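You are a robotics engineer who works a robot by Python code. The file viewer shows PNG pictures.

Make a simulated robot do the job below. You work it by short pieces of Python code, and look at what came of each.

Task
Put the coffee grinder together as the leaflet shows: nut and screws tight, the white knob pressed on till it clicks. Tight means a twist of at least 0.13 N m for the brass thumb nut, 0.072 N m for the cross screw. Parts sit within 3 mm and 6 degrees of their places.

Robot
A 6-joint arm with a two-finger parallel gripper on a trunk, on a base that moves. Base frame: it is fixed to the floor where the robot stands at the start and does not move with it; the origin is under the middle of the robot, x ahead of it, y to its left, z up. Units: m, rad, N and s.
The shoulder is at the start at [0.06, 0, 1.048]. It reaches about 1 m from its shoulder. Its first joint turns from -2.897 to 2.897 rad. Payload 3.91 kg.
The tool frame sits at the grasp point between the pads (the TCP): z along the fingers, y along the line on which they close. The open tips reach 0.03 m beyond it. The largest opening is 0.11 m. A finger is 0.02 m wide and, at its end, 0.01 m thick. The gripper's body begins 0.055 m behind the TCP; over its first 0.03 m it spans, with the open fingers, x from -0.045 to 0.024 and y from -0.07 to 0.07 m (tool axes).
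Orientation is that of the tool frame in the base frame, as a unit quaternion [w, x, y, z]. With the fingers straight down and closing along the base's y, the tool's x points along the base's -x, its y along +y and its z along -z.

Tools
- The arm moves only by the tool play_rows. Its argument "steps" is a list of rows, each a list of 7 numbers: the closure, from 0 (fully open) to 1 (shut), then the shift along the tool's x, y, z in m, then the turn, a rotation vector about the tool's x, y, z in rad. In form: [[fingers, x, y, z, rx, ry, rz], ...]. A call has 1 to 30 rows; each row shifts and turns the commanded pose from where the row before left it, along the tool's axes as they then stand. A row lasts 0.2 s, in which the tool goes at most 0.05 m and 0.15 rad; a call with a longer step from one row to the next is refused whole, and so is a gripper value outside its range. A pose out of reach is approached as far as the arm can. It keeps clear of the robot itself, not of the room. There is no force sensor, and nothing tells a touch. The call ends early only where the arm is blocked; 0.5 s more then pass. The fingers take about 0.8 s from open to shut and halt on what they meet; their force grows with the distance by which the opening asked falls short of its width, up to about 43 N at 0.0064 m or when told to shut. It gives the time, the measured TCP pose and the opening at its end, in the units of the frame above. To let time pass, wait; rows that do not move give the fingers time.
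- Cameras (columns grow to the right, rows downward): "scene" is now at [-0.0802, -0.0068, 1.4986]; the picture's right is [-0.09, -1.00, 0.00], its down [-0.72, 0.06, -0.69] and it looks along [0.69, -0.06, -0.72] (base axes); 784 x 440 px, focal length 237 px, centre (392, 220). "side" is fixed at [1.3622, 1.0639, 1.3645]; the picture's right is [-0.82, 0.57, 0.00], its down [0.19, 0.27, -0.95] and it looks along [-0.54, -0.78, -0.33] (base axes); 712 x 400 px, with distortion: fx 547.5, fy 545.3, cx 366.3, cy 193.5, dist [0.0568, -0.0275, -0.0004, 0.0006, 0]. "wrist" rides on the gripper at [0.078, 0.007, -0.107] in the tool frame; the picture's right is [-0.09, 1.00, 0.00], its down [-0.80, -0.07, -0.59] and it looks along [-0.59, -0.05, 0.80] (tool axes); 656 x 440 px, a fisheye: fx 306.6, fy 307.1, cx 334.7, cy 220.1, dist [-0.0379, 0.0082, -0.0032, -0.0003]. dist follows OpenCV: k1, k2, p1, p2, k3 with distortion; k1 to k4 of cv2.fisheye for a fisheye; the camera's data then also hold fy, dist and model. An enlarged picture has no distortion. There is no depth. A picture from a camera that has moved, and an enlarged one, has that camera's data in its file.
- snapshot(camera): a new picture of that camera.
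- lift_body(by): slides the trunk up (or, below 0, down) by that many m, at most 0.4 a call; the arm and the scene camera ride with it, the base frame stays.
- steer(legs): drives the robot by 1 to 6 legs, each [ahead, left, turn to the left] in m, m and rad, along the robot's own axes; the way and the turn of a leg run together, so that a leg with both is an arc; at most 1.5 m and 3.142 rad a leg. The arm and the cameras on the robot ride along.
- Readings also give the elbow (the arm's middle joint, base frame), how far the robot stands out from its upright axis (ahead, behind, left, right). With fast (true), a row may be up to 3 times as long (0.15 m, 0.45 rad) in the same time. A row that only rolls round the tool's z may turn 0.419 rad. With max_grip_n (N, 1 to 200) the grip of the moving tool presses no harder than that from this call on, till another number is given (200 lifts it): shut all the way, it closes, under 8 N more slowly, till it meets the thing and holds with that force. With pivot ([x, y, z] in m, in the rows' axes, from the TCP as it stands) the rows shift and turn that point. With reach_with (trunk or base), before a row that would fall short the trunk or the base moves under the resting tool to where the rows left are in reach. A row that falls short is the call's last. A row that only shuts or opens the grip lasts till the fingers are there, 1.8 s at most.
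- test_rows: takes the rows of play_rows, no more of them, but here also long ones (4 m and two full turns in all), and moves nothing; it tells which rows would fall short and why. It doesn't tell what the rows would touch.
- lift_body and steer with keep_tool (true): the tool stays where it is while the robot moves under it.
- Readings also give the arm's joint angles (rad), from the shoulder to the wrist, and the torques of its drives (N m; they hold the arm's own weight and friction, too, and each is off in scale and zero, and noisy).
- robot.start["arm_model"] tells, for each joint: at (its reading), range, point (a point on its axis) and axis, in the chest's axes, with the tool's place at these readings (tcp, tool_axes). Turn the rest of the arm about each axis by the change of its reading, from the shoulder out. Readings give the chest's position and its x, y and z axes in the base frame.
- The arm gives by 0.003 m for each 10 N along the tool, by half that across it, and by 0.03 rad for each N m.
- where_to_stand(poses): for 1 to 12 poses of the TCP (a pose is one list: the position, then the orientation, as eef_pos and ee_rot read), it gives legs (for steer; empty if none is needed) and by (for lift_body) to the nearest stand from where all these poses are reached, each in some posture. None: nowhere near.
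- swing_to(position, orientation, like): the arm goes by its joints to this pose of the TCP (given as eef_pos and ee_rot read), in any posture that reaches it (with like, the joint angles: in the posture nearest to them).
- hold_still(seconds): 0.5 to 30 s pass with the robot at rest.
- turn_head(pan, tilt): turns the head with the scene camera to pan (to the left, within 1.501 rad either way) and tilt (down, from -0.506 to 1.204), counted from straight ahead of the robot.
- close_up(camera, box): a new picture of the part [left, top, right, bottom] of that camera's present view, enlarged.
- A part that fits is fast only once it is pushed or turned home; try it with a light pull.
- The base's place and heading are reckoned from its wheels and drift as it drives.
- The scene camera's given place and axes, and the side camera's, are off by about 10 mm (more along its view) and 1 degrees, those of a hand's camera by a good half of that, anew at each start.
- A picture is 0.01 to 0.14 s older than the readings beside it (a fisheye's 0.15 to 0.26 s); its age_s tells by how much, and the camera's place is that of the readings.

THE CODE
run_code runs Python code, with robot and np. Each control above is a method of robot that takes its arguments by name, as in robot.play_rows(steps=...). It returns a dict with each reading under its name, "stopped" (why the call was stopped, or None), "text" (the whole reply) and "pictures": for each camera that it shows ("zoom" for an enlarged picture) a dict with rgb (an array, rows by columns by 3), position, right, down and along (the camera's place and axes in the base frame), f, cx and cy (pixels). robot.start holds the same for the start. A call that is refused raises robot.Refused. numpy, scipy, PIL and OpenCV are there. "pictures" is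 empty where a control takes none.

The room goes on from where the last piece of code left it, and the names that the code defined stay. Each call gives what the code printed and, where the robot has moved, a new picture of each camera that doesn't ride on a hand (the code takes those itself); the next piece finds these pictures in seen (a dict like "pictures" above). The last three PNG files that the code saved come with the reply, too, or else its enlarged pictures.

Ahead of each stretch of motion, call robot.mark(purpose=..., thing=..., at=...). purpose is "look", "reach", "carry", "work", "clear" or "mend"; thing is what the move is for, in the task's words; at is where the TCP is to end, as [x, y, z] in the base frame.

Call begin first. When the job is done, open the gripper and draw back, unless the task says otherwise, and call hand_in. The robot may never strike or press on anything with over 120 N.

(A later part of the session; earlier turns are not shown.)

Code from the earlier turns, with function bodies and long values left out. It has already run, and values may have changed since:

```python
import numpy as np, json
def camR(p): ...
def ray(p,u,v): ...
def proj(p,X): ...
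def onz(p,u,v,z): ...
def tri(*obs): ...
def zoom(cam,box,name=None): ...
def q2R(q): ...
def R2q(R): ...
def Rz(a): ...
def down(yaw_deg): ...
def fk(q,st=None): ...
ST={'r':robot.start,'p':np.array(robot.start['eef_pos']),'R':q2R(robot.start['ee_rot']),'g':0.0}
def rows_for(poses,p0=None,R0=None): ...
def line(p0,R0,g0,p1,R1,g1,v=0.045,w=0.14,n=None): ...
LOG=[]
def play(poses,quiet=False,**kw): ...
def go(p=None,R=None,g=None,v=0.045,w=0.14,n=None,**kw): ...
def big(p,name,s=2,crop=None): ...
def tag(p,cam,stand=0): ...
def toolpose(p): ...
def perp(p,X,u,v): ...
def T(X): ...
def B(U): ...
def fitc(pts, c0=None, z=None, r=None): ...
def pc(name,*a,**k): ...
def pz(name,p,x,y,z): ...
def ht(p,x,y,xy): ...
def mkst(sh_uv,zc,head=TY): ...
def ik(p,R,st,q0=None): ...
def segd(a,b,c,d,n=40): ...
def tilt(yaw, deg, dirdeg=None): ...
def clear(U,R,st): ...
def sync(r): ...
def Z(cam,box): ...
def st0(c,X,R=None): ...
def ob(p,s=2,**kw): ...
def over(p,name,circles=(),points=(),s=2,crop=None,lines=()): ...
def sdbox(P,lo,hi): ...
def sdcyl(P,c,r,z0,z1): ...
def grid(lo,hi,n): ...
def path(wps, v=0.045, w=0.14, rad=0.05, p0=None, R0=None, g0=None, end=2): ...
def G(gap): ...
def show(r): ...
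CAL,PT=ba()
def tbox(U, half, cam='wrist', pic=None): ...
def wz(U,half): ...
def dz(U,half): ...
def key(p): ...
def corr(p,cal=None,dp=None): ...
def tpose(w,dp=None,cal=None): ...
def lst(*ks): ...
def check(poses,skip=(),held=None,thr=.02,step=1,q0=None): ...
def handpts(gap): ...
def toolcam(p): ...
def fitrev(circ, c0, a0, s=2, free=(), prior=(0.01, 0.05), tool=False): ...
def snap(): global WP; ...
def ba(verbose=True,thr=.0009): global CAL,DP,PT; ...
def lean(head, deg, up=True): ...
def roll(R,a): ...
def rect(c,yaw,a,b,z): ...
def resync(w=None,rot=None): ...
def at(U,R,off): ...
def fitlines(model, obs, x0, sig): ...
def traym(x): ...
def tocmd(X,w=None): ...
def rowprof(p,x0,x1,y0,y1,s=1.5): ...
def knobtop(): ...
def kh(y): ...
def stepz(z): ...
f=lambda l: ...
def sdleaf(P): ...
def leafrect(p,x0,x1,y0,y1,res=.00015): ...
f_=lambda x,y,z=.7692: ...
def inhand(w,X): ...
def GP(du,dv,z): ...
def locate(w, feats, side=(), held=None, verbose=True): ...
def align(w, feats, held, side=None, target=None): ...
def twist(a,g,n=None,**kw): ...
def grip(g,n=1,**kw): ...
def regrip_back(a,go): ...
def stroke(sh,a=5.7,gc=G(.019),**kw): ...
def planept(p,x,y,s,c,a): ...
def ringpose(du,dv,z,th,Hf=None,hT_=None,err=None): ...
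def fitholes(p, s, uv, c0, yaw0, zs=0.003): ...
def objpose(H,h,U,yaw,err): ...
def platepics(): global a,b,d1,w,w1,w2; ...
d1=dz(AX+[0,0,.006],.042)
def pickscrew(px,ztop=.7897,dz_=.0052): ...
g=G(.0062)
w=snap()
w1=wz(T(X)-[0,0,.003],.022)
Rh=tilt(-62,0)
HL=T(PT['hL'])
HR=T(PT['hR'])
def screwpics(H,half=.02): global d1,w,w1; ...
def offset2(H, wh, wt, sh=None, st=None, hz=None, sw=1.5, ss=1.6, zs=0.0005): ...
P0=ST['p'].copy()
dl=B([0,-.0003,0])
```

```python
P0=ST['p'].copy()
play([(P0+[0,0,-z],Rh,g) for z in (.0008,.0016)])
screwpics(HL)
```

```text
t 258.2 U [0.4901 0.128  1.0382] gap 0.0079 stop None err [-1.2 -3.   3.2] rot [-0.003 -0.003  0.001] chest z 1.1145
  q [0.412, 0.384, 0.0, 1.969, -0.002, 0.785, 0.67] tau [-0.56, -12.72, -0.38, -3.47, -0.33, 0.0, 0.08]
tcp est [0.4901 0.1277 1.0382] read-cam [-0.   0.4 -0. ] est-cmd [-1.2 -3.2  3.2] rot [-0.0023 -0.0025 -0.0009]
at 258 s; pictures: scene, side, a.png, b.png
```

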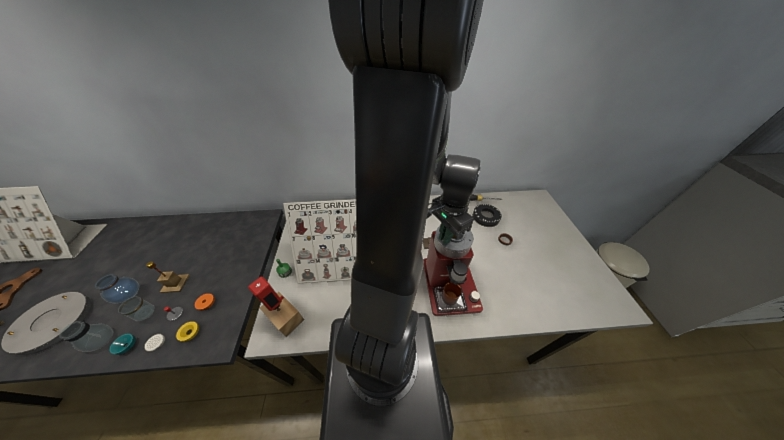

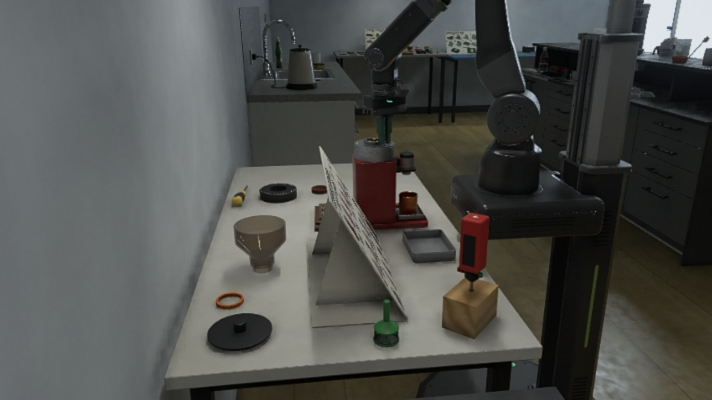

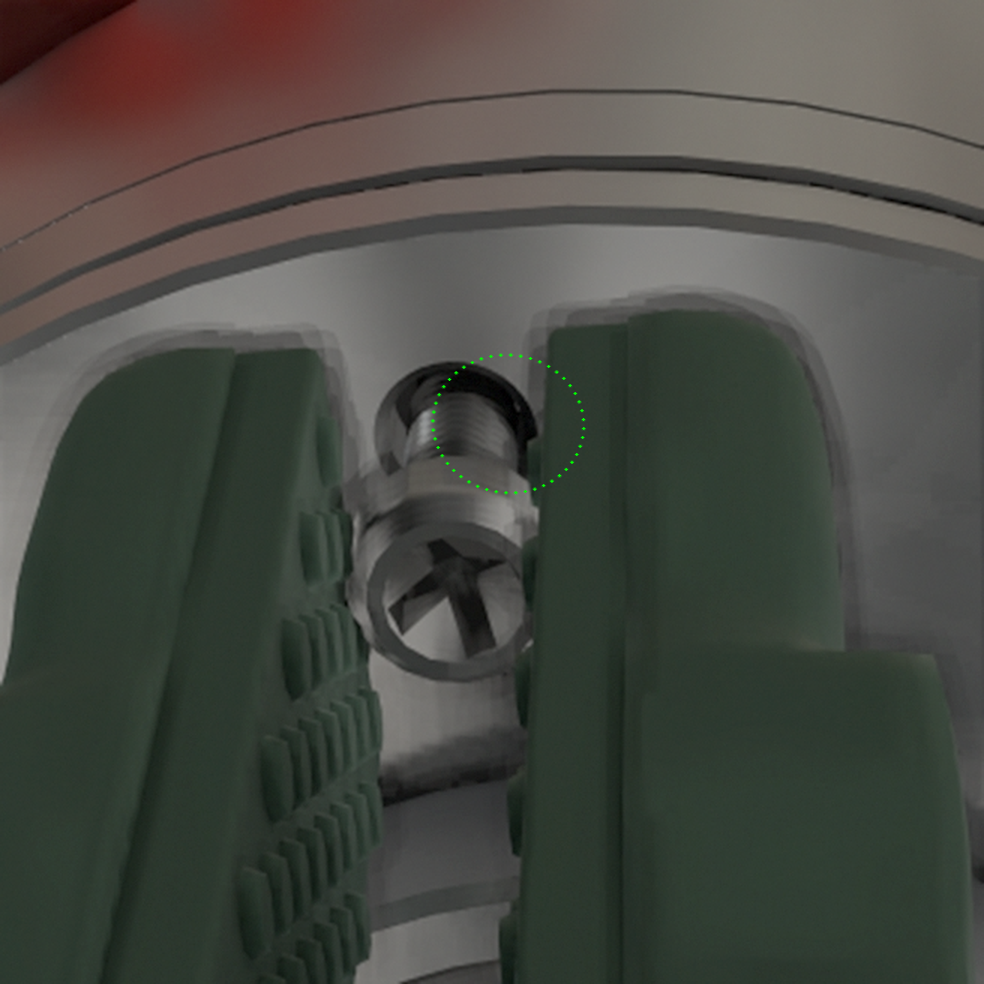

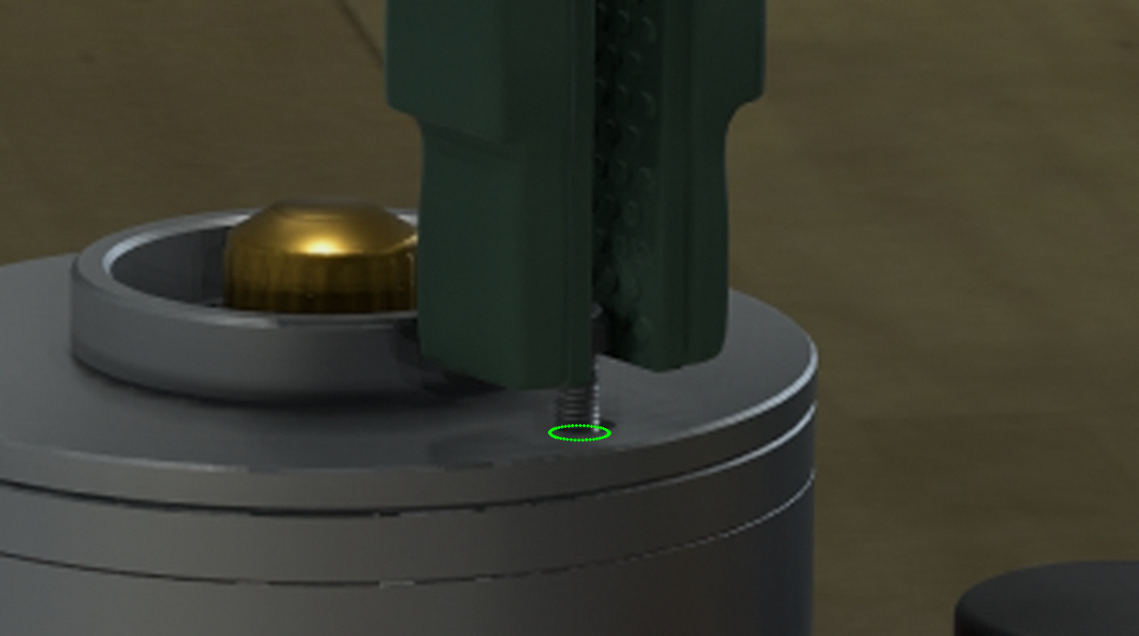

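```python
Hp_=B(HL*[1,1,0]+[0,0,1.0])+B([-.00045,-.0003,0])
locate(w,[(w1,1.5,Hp_,(455,429))])
t,R=tpose(w); qw=corr(w1)
def rayz(px,z,p=None): 
    p=p or w1; tt,RR=tpose(w); o,d=ray(corr(p),px[0]/1.5,px[1]/1.5); o=RR.T@(o-tt); d=RR.T@d; return o+d*(z-o[2])/d[2]
for z in (.023,.024,.025): print('top in hand',rayz((449,602),z)*1000)
print('hole in hand',R.T@(Hp_-t)*1000,'head hole',R.T@(B(HL)-t)*1000, 'tcp',T(t))
print(proj(corr(d1),t+R@[0,0,.03])*1.6, proj(corr(d1),[t+R@[sx*.01,sy*.004,.03] for sx in (1,-1) for sy in(1,-1)])*1.6)
wb=dict(w1); wb['rgb']=(255*(w1['rgb']/255)**.7).astype(np.uint8)
h=rayz((449,602),.0238)
over(wb,'a.png',circles=[(t+R@h,.0036),(t+R@(h+[0,0,.004]),.0045),(Hp_,.0035),(t+R@(h+[0,0,.0135]),.0025)],s=4,crop=(800,800,1700,1900))
```

```text
res(sig) [0.2 0. ] est-cmd [ 0.4 -2.6  3.2]
top in hand [ 1.5815  0.1218 23.    ]
top in hand [ 1.0426  0.0132 24.    ]
top in hand [ 0.5036 -0.0954 25.    ]
hole in hand [ 1.8492 -0.242  38.1677] head hole [ 1.9182  0.2903 42.7689] tcp [0.4918 0.1283 1.0382]
[[572.2589 353.8632]] [[597.0242 376.7103]
 [655.1488 366.7309]
 [489.9903 341.092 ]
 [547.8206 331.3178]]
at 258 s; pictures: a.png
```

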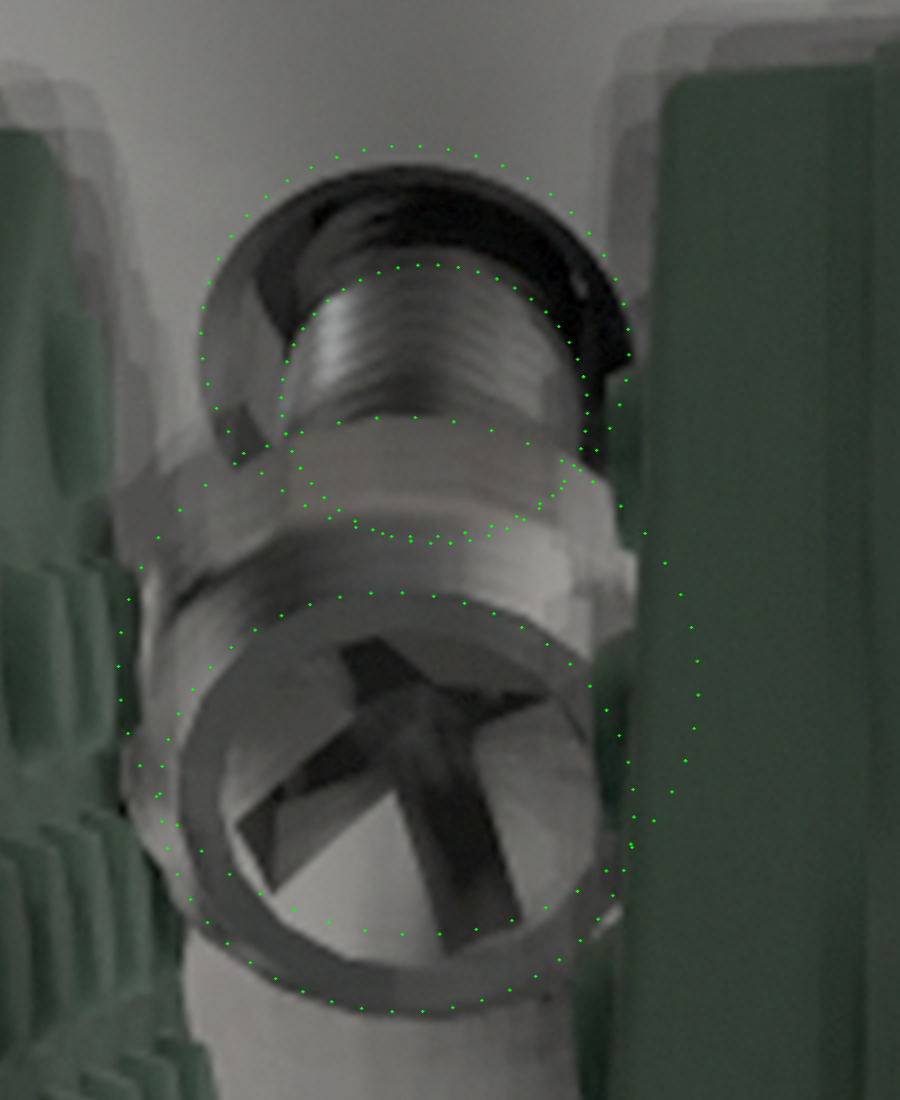

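```python
P0=ST['p'].copy(); dl=Rh@np.array([.0009,0,0])
play([(P0+dl*.5+[0,0,.0015],Rh,g),(P0+dl+[0,0,.0015],Rh,g),(P0+dl+[0,0,.0005],Rh,g)])
screwpics(HL)
```

```text
t 259.0 U [0.4916 0.1293 1.0356] gap 0.0079 stop None err [ 0.8 -2.4  0.1] rot [ 0.  0. -0.] chest z 1.1144
  q [0.41, 0.386, 0.0, 1.972, 0.0, 0.782, 0.672] tau [0.51, -15.86, -0.13, -5.35, -0.98, 0.08, 0.0]
tcp est [0.4917 0.1292 1.0362] read-cam [-0.1  0.3 -1.2] est-cmd [ 0.8 -2.6  0.7] rot [ 0.0011 -0.0027 -0.0009]
at 259 s; pictures: scene, side, a.png, b.png
```

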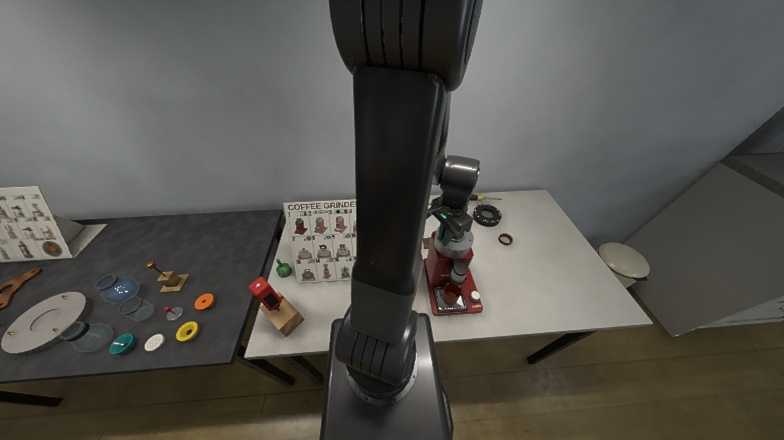

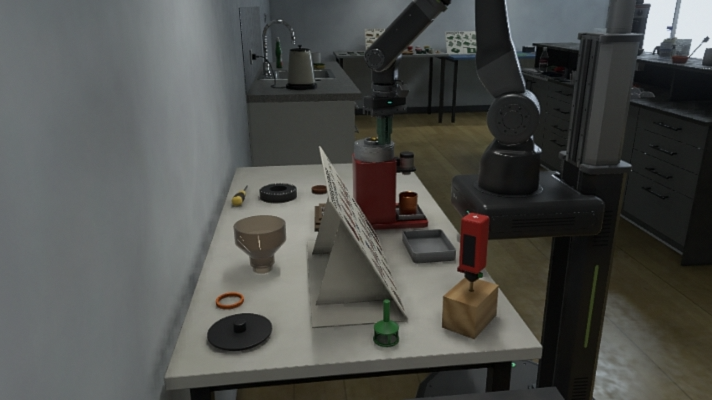

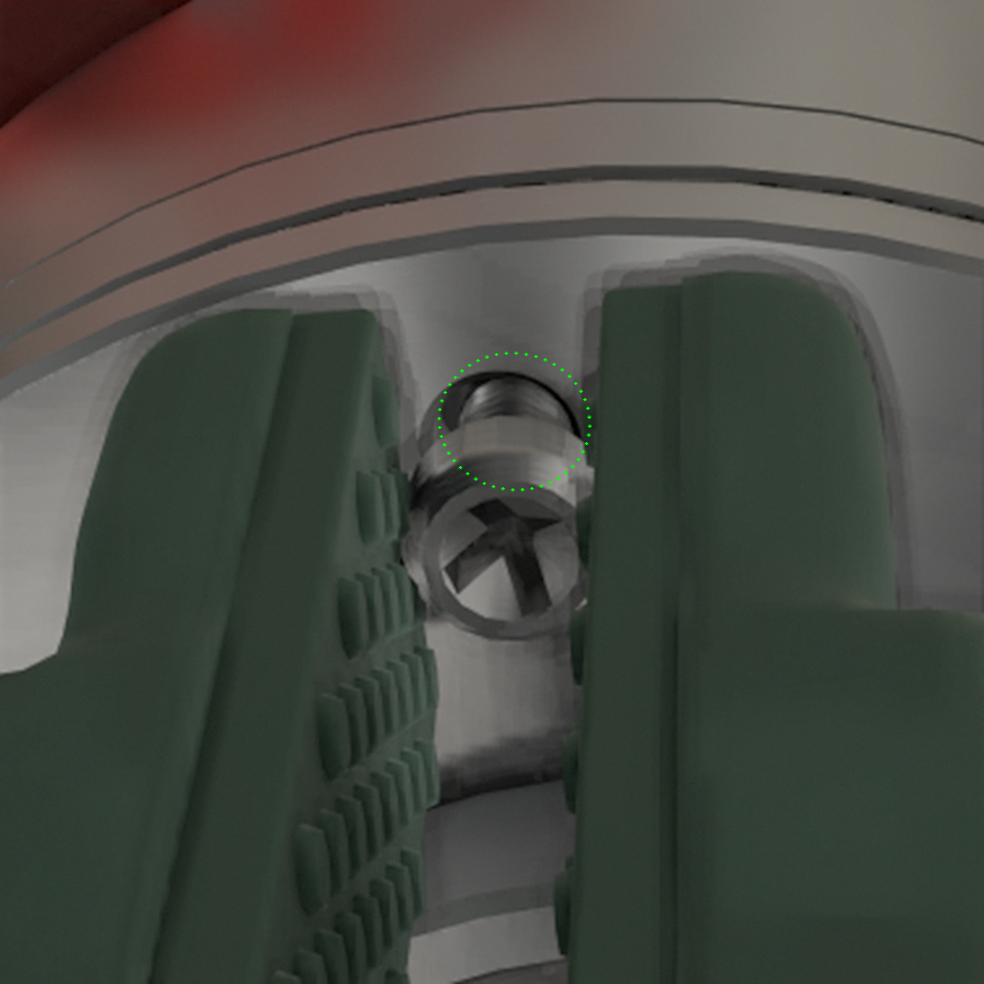

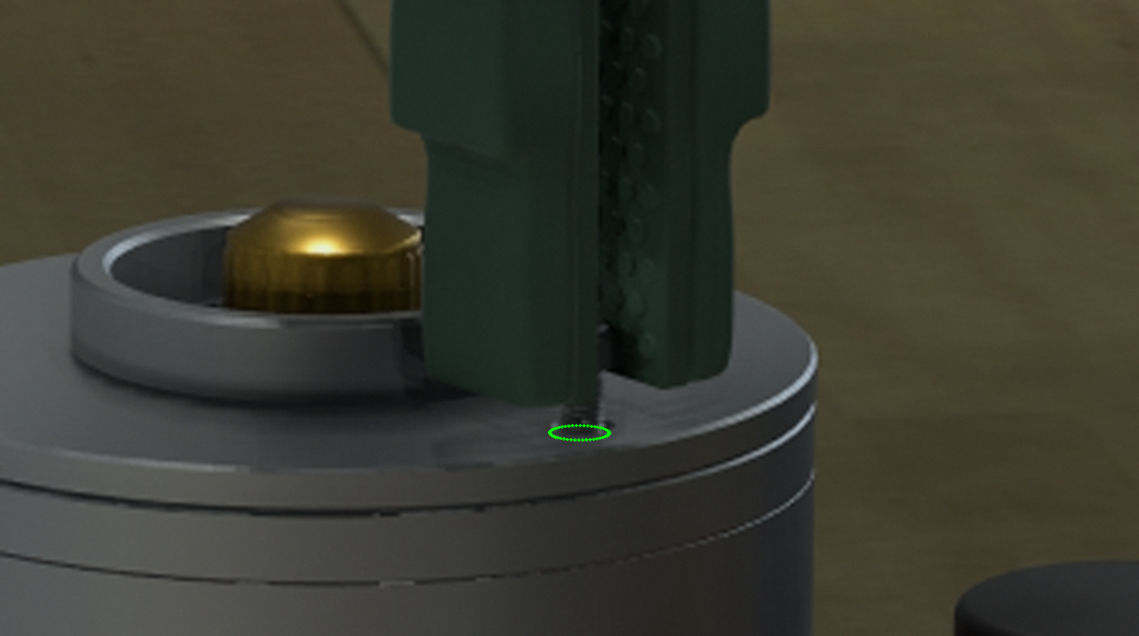

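```python
P0=ST['p'].copy()
play([(P0+[0,0,-z],Rh,g) for z in (.001,.002)])
screwpics(HL)
```

```text
t 259.9 U [0.4911 0.1294 1.0332] gap 0.0079 stop None err [ 0.2 -2.4 -0.3] rot [-0.001 -0.002 -0.   ] chest z 1.1144
  q [0.408, 0.389, 0.0, 1.976, 0.0, 0.775, 0.674] tau [-0.25, -16.67, -0.38, -4.75, -0.68, 0.16, 0.04]
tcp est [0.4912 0.1292 1.0344] read-cam [-0.3  0.4 -2.3] est-cmd [ 0.3 -2.6  0.9] rot [-0.0021 -0.0028 -0.0017]
at 260 s; pictures: scene, side, a.png, b.png
```

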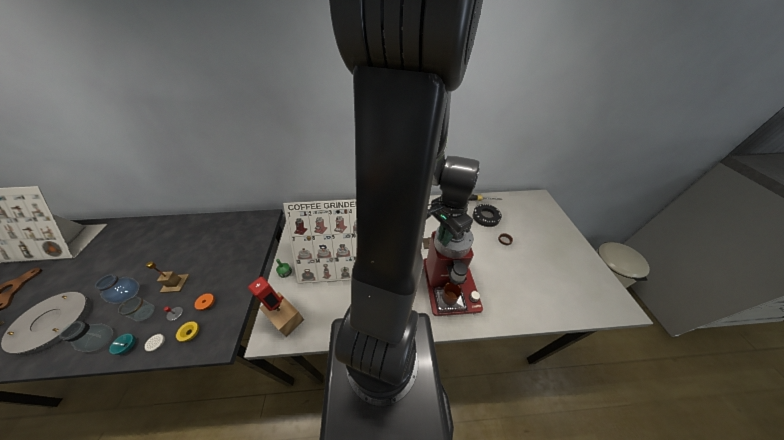

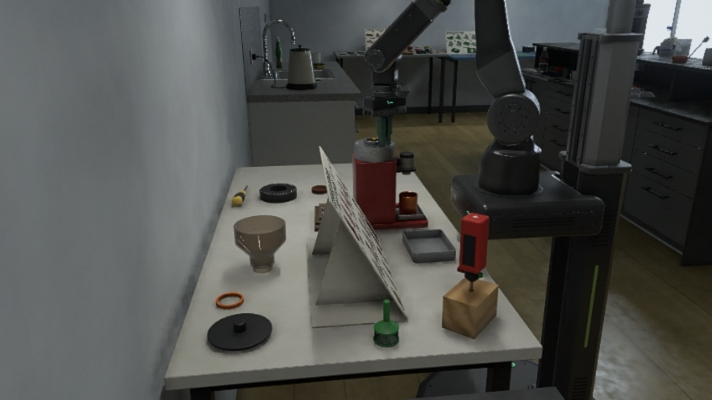

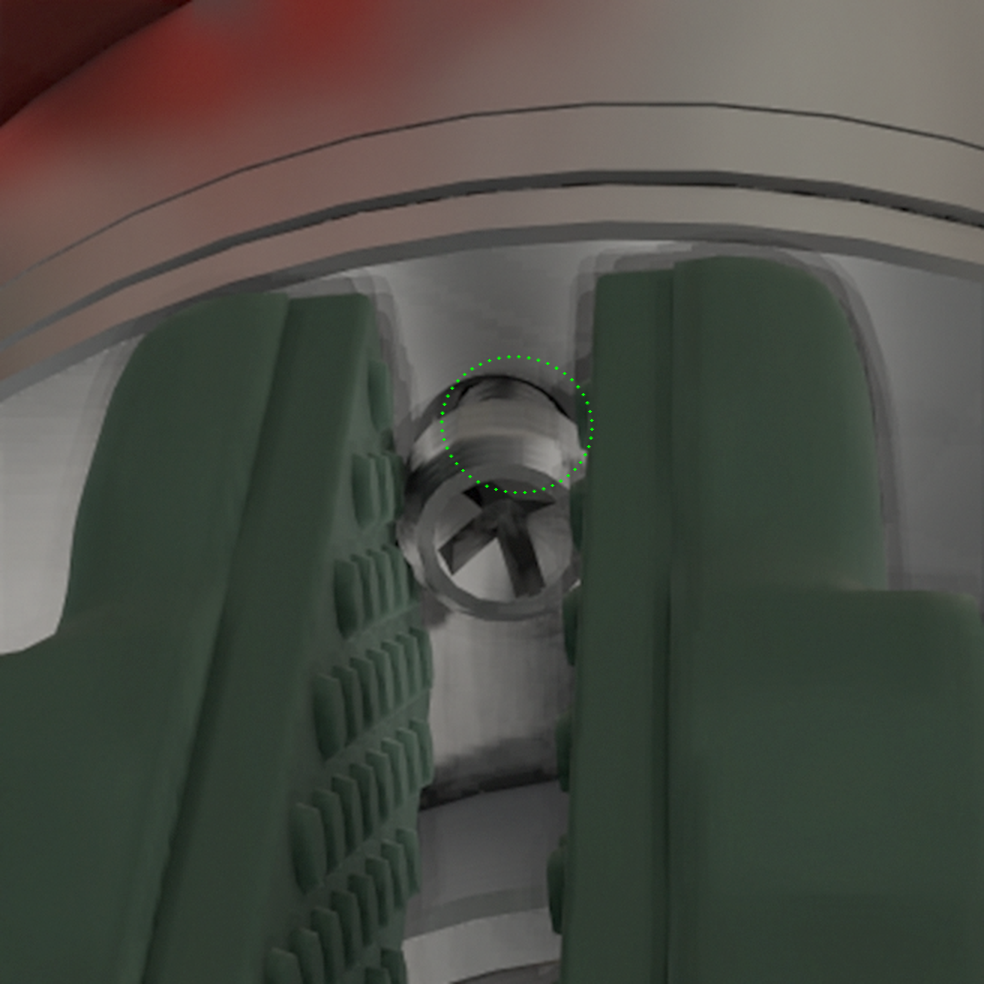

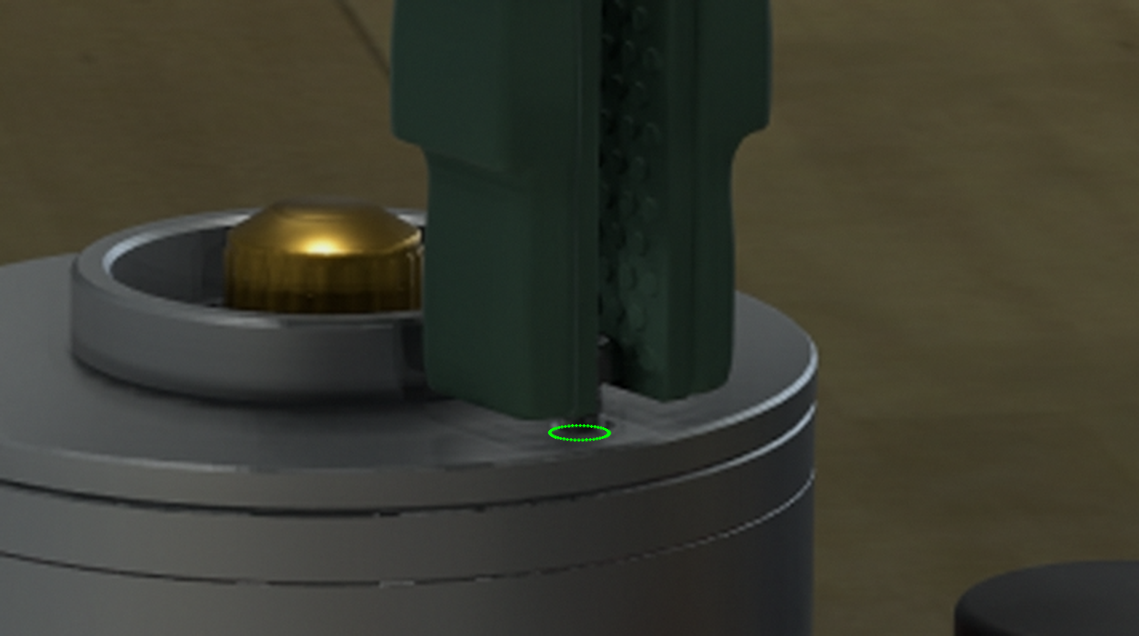

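```python
robot.mark(purpose='clear',thing='cross screw',at=(ST['p']+[0,0,.04]).tolist())
P0=ST['p']+[0,0,-.0006]
play([(P0,Rh,g),(P0,Rh,G(.014)),(P0,Rh,G(.014))])
U0=T(ST['p']); R0=ST['R'].copy(); Rs2=tilt(-140,0); ts=T(PT['sc2'])+[0,0,.0015+.0248]
pp=path([([U0[0],U0[1],1.075],R0,G(.014)),([.645,.04,1.075],tilt(-118,0),G(.018)),([ts[0],ts[1]+.003,.95],Rs2,G(.018)),(ts+[0,.003,.008],Rs2,G(.018))],rad=.025,end=3,w=.148)
q=check(pp,thr=.03,skip=('rack',))
for p in pp: print(T(p[0]).round(3),round(p[2],2))
d1=dz(HL*[1,1,0]+[0,0,1.012],.02); big(d1,'b.png',1.6)
```

```text
t 260.8 U [0.4909 0.1293 1.0333] gap 0.0138 stop None err [-0.  -2.5  0.4] rot [ 0.002 -0.001 -0.   ] chest z 1.1144
  q [0.41, 0.391, 0.0, 1.976, 0.0, 0.771, 0.672] tau [-0.48, -16.57, -0.22, -6.17, -0.8, -0.02, 0.05]
n 16 close: {('finger', 'nut'): (0.028, 2), ('finger', 'collar'): (0.021, 0), ('finger', 'plate'): (0.028, 0), ('body', 'column'): (0.027, 12)} 
 qmin [ 0.4   0.33  0.    1.4  -0.    0.62  0.68] qmax [ 0.46  1.11  0.    1.95 -0.    1.08  1.99] maxstep 0.13
[0.491 0.132 1.058] 0.87
[0.506 0.122 1.075] 0.84
[0.528 0.11  1.075] 0.84
[0.55  0.097 1.075] 0.84
[0.571 0.084 1.075] 0.84
[0.593 0.071 1.075] 0.84
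[0.614 0.058 1.075] 0.84
[0.636 0.046 1.074] 0.84
[0.648 0.037 1.05 ] 0.84
[0.653 0.033 1.009] 0.84
[0.658 0.029 0.968] 0.84
[0.661 0.028 0.926] 0.84
[0.661 0.028 0.885] 0.84
[0.661 0.028 0.854] 0.84
[0.661 0.028 0.833] 0.84
[0.661 0.028 0.822] 0.84
at 261 s; pictures: scene, side, b.png
```

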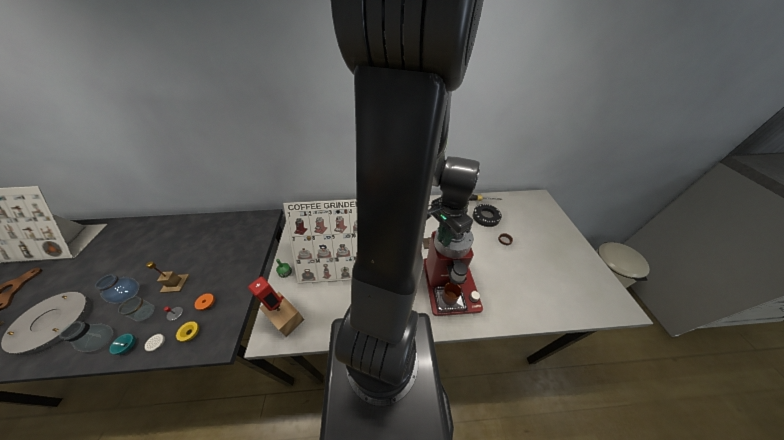

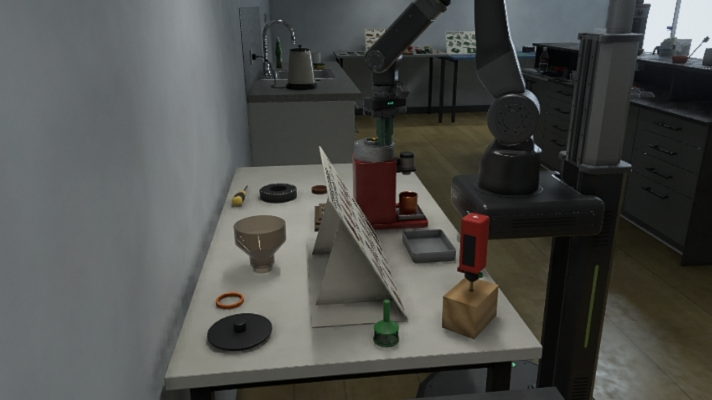

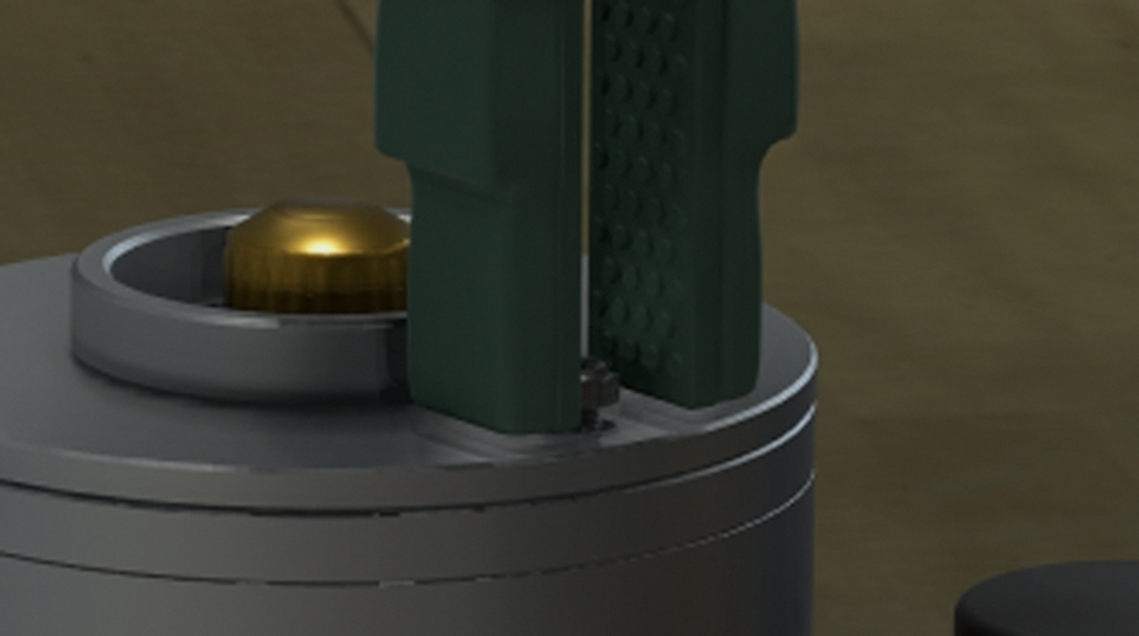

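```python
robot.mark(purpose='reach',thing='cross screw',at=B(ts).tolist())
play(pp)
w=snap(); w1=wz(T(PT['sc2']),.022); wb=dict(w1); wb['rgb']=(255*(w1['rgb']/255)**.7).astype(np.uint8); over(wb,'a.png',points=[tpose(w)[0]+tpose(w)[1]@[0,0,.0328]],s=1.5)
d2=dz(T(PT['sc2'])+[0,0,.002],.02); big(d2,'b.png',1.6)
d1=dz(HL*[1,1,0]+[0,0,1.012],.02); big(d1,'c.png',1.6)
```

```text
t 264.6 U [0.6597 0.025  0.8229] gap 0.0182 stop None err [-0.8 -2.5  0.4] rot [ 0.001 -0.002  0.002] chest z 1.1148
  q [0.464, 1.112, 0.0, 1.403, 0.003, 0.623, 1.974] tau [-0.41, -35.54, -0.29, -4.25, -0.64, -0.03, 0.02]
tcp est [0.6595 0.0249 0.8231] read-cam [ 0.3  0.4 -0.5] est-cmd [-1.  -2.7  0.7] rot [ 0.0027 -0.003   0.0012]
at 265 s; pictures: scene, side, a.png, b.png, c.png
```

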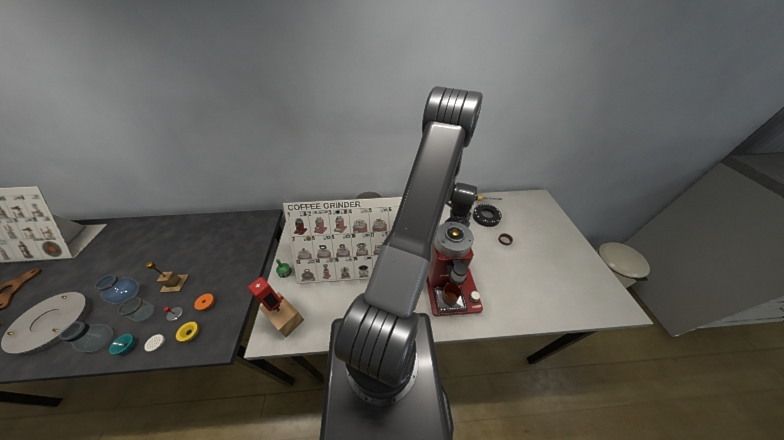

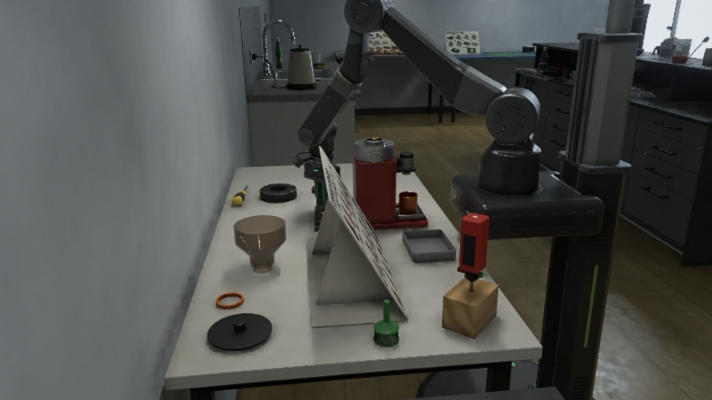

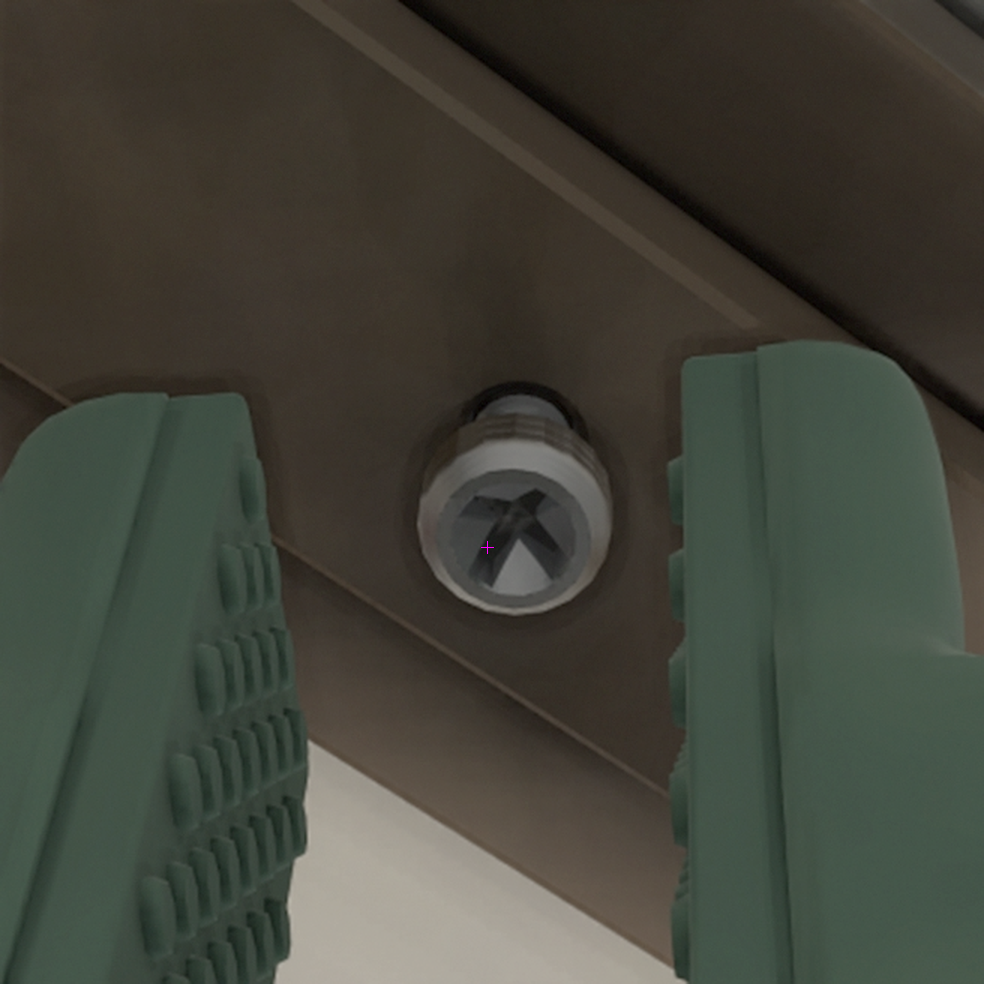

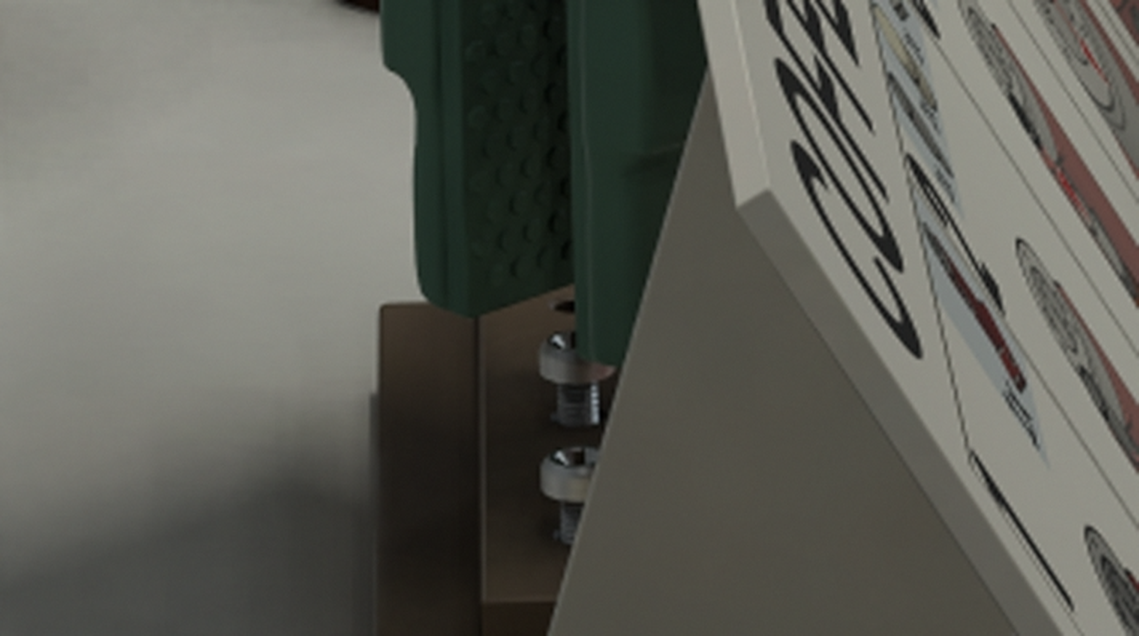

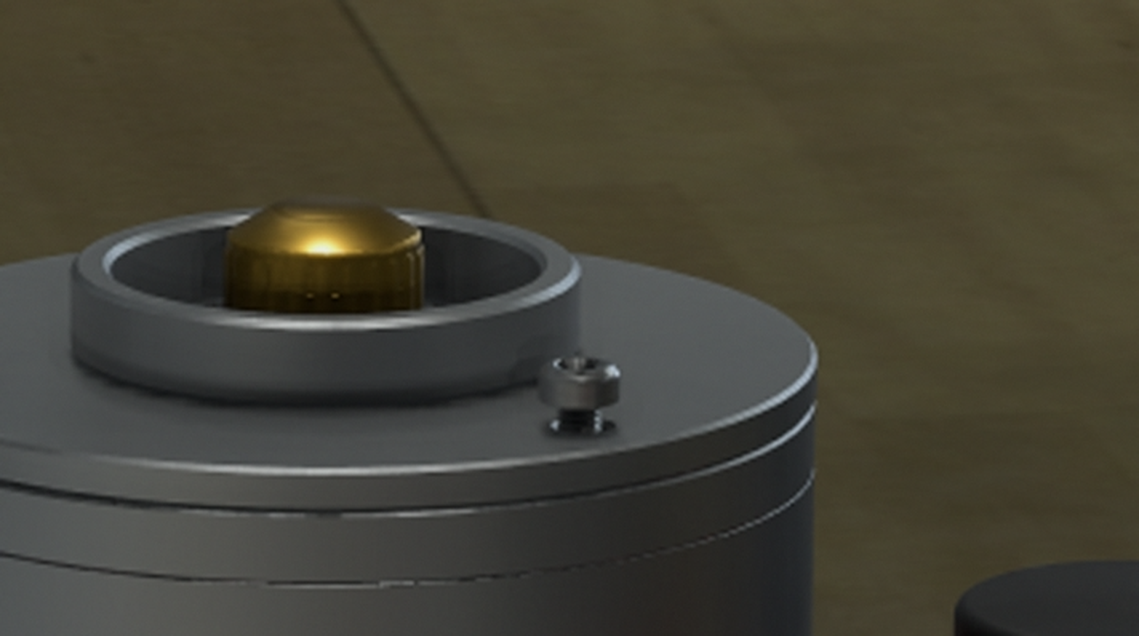

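```python
X,tg=pickscrew((513,538)); print(tg-T(ST['p']))
play(path([(tg,Rs2,G(.015))],v=.008))
def rackpic():
    global w,w1
    w=snap(); w1=wz(T(X)-[0,0,.003],.022); wb=dict(w1); wb['rgb']=(255*(w1['rgb']/255)**.7).astype(np.uint8); over(wb,'a.png',points=[tpose(w)[0]+tpose(w)[1]@[0,0,.0245]],s=1.5)
rackpic()
```

```text
screw [0.6604 0.0241 0.7897] [0.     0.0012 0.0334]
[ 0.0009 -0.0008 -0.0086]
t 265.6 U [0.661  0.022  0.8148] gap 0.0148 stop None err [-0.4 -4.7  1. ] rot [ 0.004  0.001 -0.004] chest z 1.1148
  q [0.466, 1.131, 0.0, 1.389, 0.003, 0.62, 1.977] tau [-0.48, -35.62, -0.24, -4.08, -0.64, -0.04, 0.03]
tcp est [0.6615 0.0223 0.8141] read-cam [-0.9 -0.5  1.4] est-cmd [ 0.  -4.5  0.2] rot [ 0.0006 -0.0012 -0.0057]
at 266 s; pictures: scene, side, a.png
```

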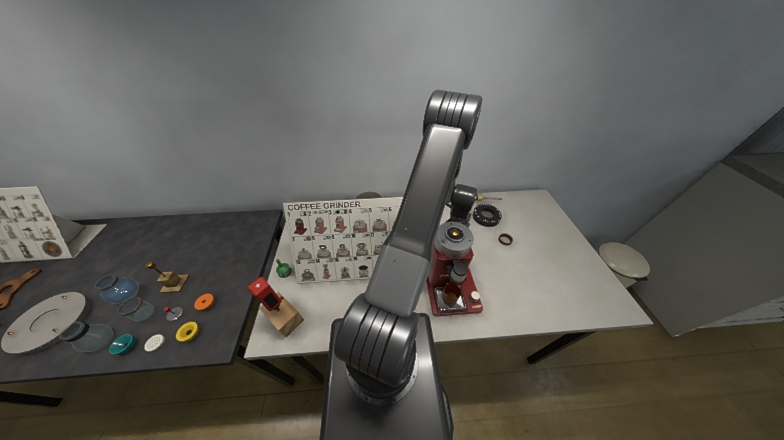

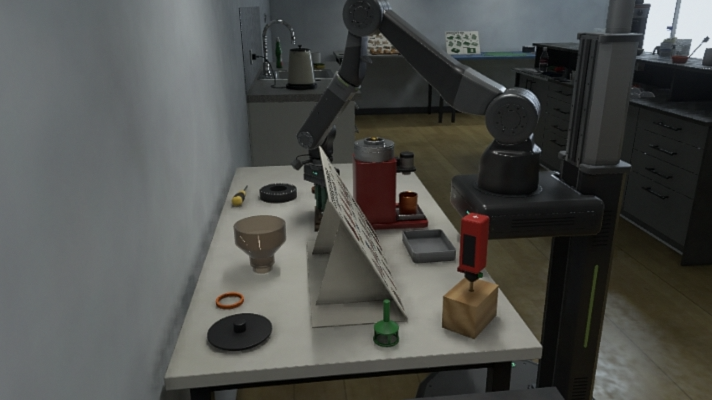

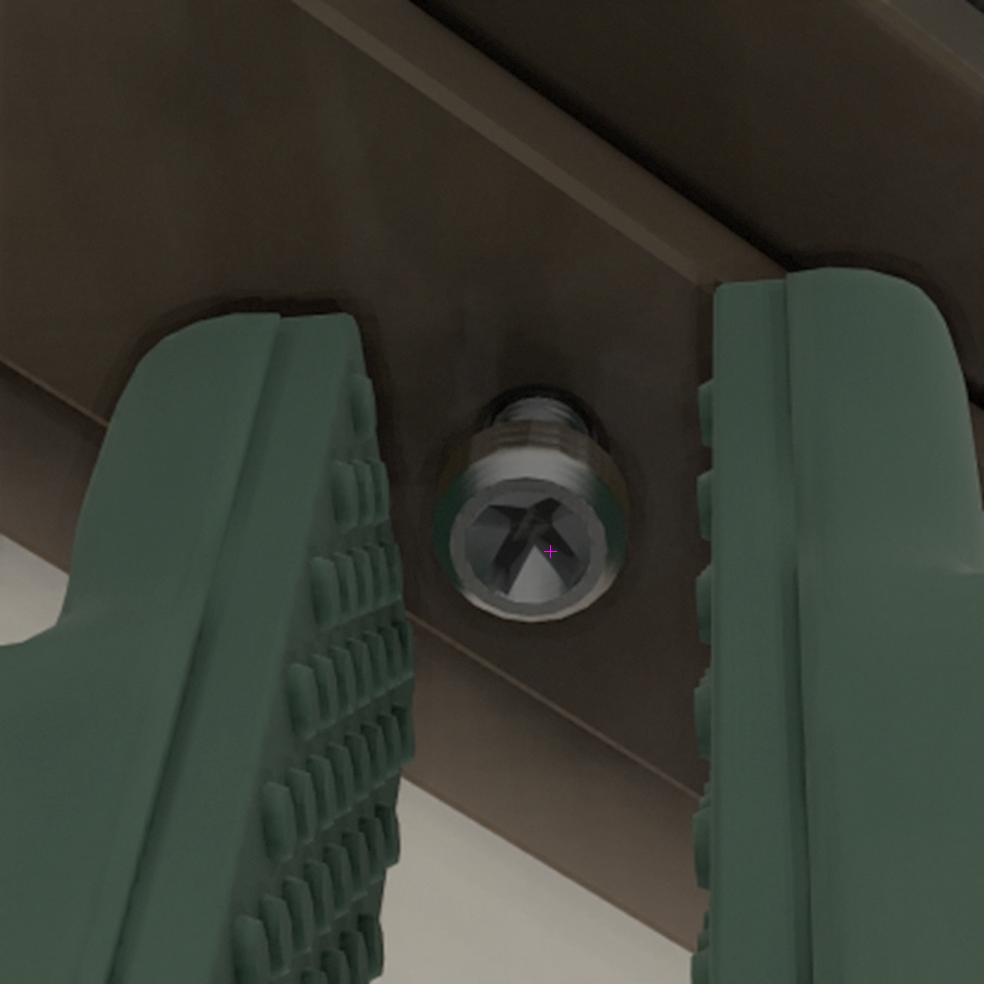

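```python
p1=ST['p']+Rs2@np.array([0,-.0007,0]); g=G(.0062)
play([(p1,Rs2,G(.0115)),(p1,Rs2,g),(p1,Rs2,g)])
assert .007<ST['r']['finger_gap']<.0095
U0=T(ST['p']); Rh=tilt(-122,0)
hov=np.array([HR[0]+.0003,HR[1]+.0025,1.0+.0409+.005])
pp=path([([U0[0],U0[1],U0[2]+.03],Rs2,g)],v=.016,end=0)
pp+=path([([U0[0]-.003,U0[1]+.002,.98],Rs2,g),([.61,.035,1.075],tilt(-133,0),g),([hov[0],hov[1],1.082],Rh,g),(hov,Rh,g)],rad=.022,end=3,p0=pp[-1][0],R0=Rs2)
q=check(pp,held=.009,thr=.03,skip=('rack',))
robot.mark(purpose='carry',thing='cross screw',at=B(hov).tolist())
play(pp)
screwpics(HR)
```

```text
t 267.1 U [0.6607 0.0224 0.815 ] gap 0.0081 stop None err [-0.3 -4.9  1.2] rot [-0.002  0.003 -0.004] chest z 1.1148
  q [0.463, 1.131, 0.0, 1.393, -0.007, 0.618, 1.99] tau [-0.42, -35.09, -0.33, -4.16, -0.65, -0.01, 0.02]
n 13 close: {('body', 'column'): (0.027, 2), ('body', 'plate'): (0.029, 3), ('finger', 'head'): (0.019, 12), ('finger', 'nut'): (0.023, 12), ('finger', 'collar'): (0.008, 12), ('finger', 'plate'): (0.016, 12)} 
 qmin [ 0.46  0.4   0.    1.41 -0.    0.63  1.54] qmax [ 0.59  1.1   0.    1.83 -0.    1.04  1.99] maxstep 0.1
t 270.1 U [0.4902 0.0485 1.0468] gap 0.0081 stop None err [-2.2 -4.8  0.9] rot [-0.004 -0.001 -0.004] chest z 1.1155
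  q [0.6, 0.45, 0.0, 1.824, -0.002, 0.862, 1.536] tau [-0.4, -20.47, -0.31, -6.3, -0.85, -0.07, 0.08]
tcp est [0.4915 0.0488 1.0464] read-cam [-2.7 -0.6  0.8] est-cmd [-0.8 -4.5  0.5] rot [-0.0015 -0.0016 -0.0053]
at 270 s; pictures: scene, side, a.png, b.png
```

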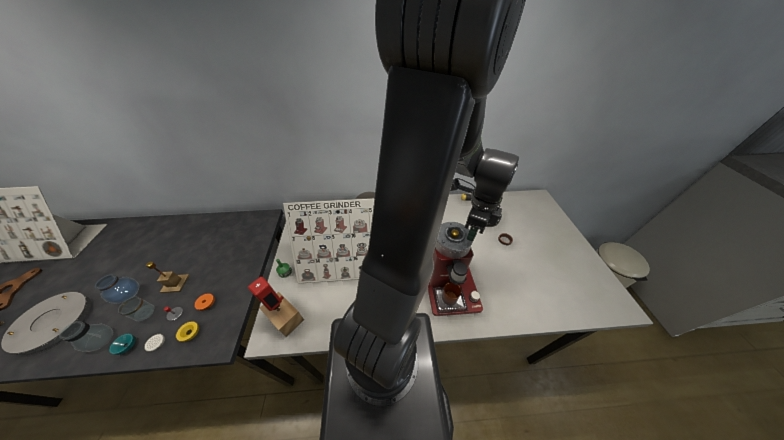

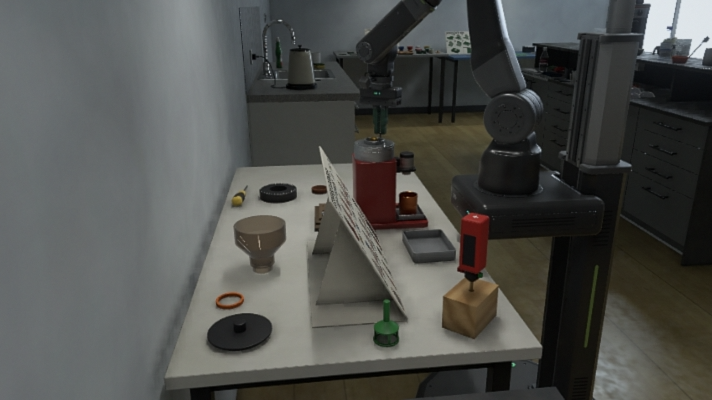

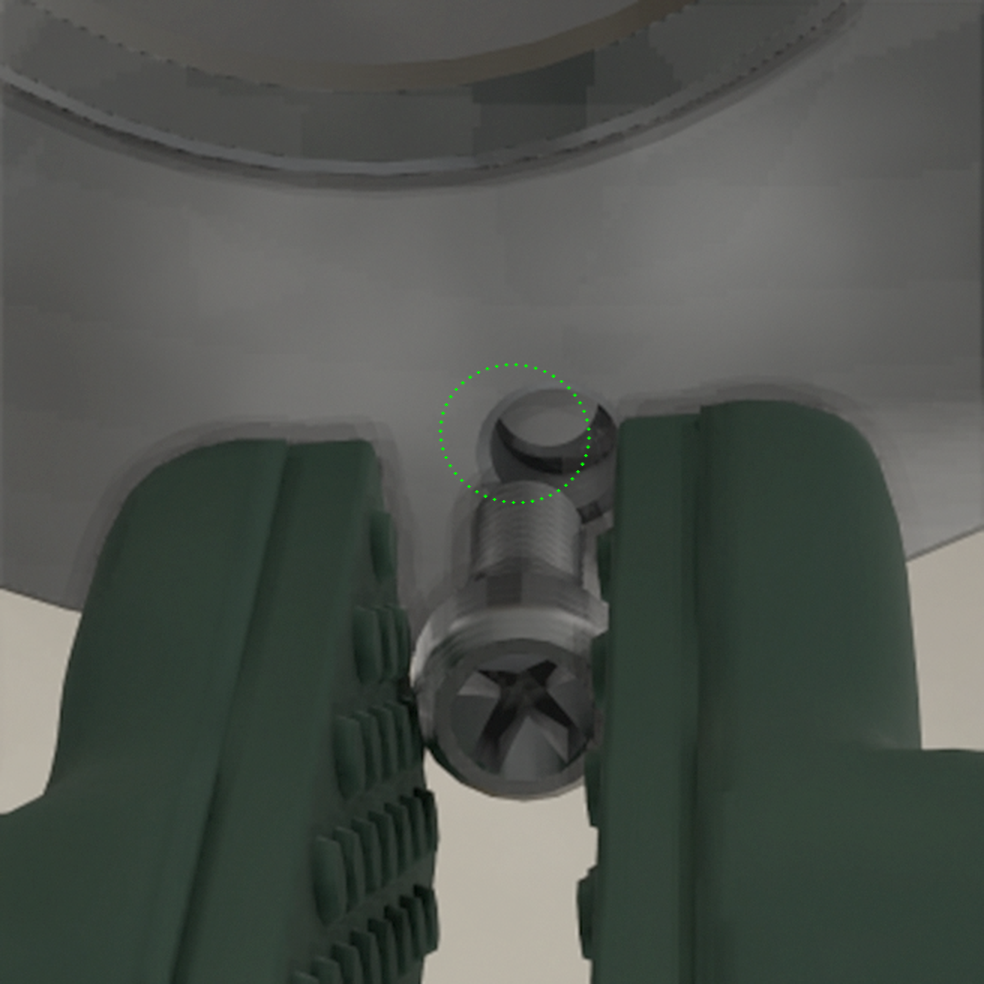

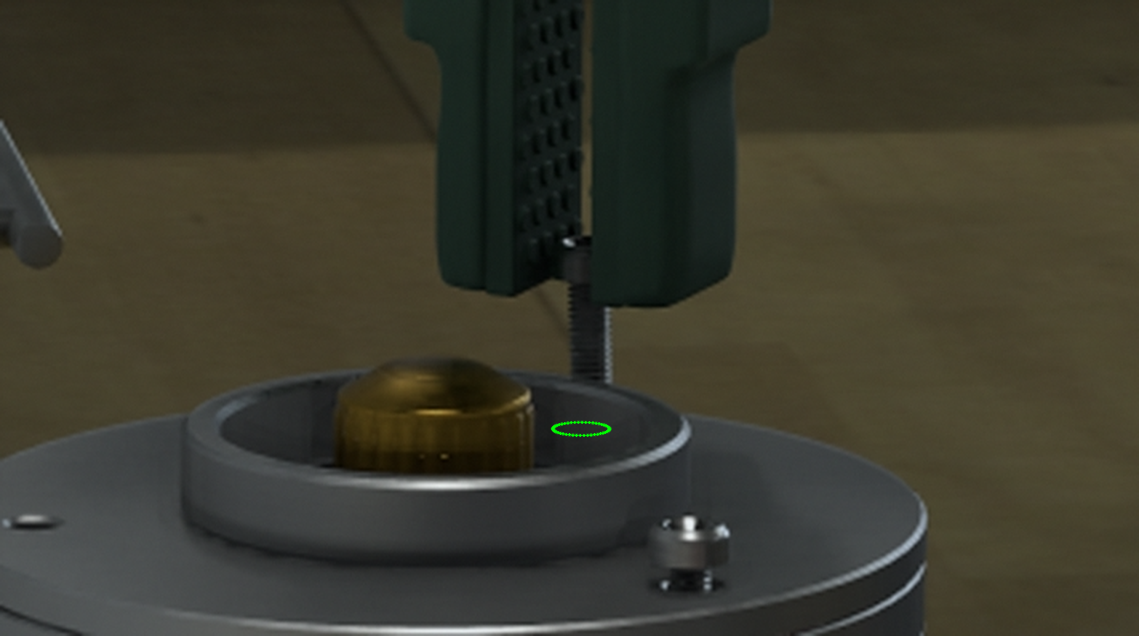

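```python
off=offset2(HR*[1,1,0]+[0,0,1.0],(544,446),(527,527),(581.5,425),(592.5,386),hz=.0412,zs=.001)
P0=ST['p'].copy(); dl=B([-off[0]*.6,-off[1]*.6,0])
play([(P0+dl+[0,0,-z],Rh,g) for z in (.001,.002,off[2]-.002)])
screwpics(HR)
```

```text
tip-hole mm [-1.44 -0.98  4.44] in hand [ 0.1 -0.2 41.5] res [-0.3  0.1  0.2 -0.3  0.2 -0.2  0.3] cam shift [-0.9  0.9 -0.5]
t 271.2 U [0.4931 0.0518 1.044 ] gap 0.0081 stop None err [-0.1 -2.1  0.5] rot [-0.004 -0.001 -0.004] chest z 1.1155
  q [0.595, 0.457, 0.0, 1.827, -0.002, 0.853, 1.541] tau [-0.23, -19.32, -0.37, -6.02, -0.79, -0.1, 0.01]
tcp est [0.4926 0.0517 1.0442] read-cam [ 1.   0.3 -0.5] est-cmd [-0.6 -2.2  0.8] rot [-0.0026 -0.0019 -0.0046]
at 271 s; pictures: scene, side, a.png, b.png
```

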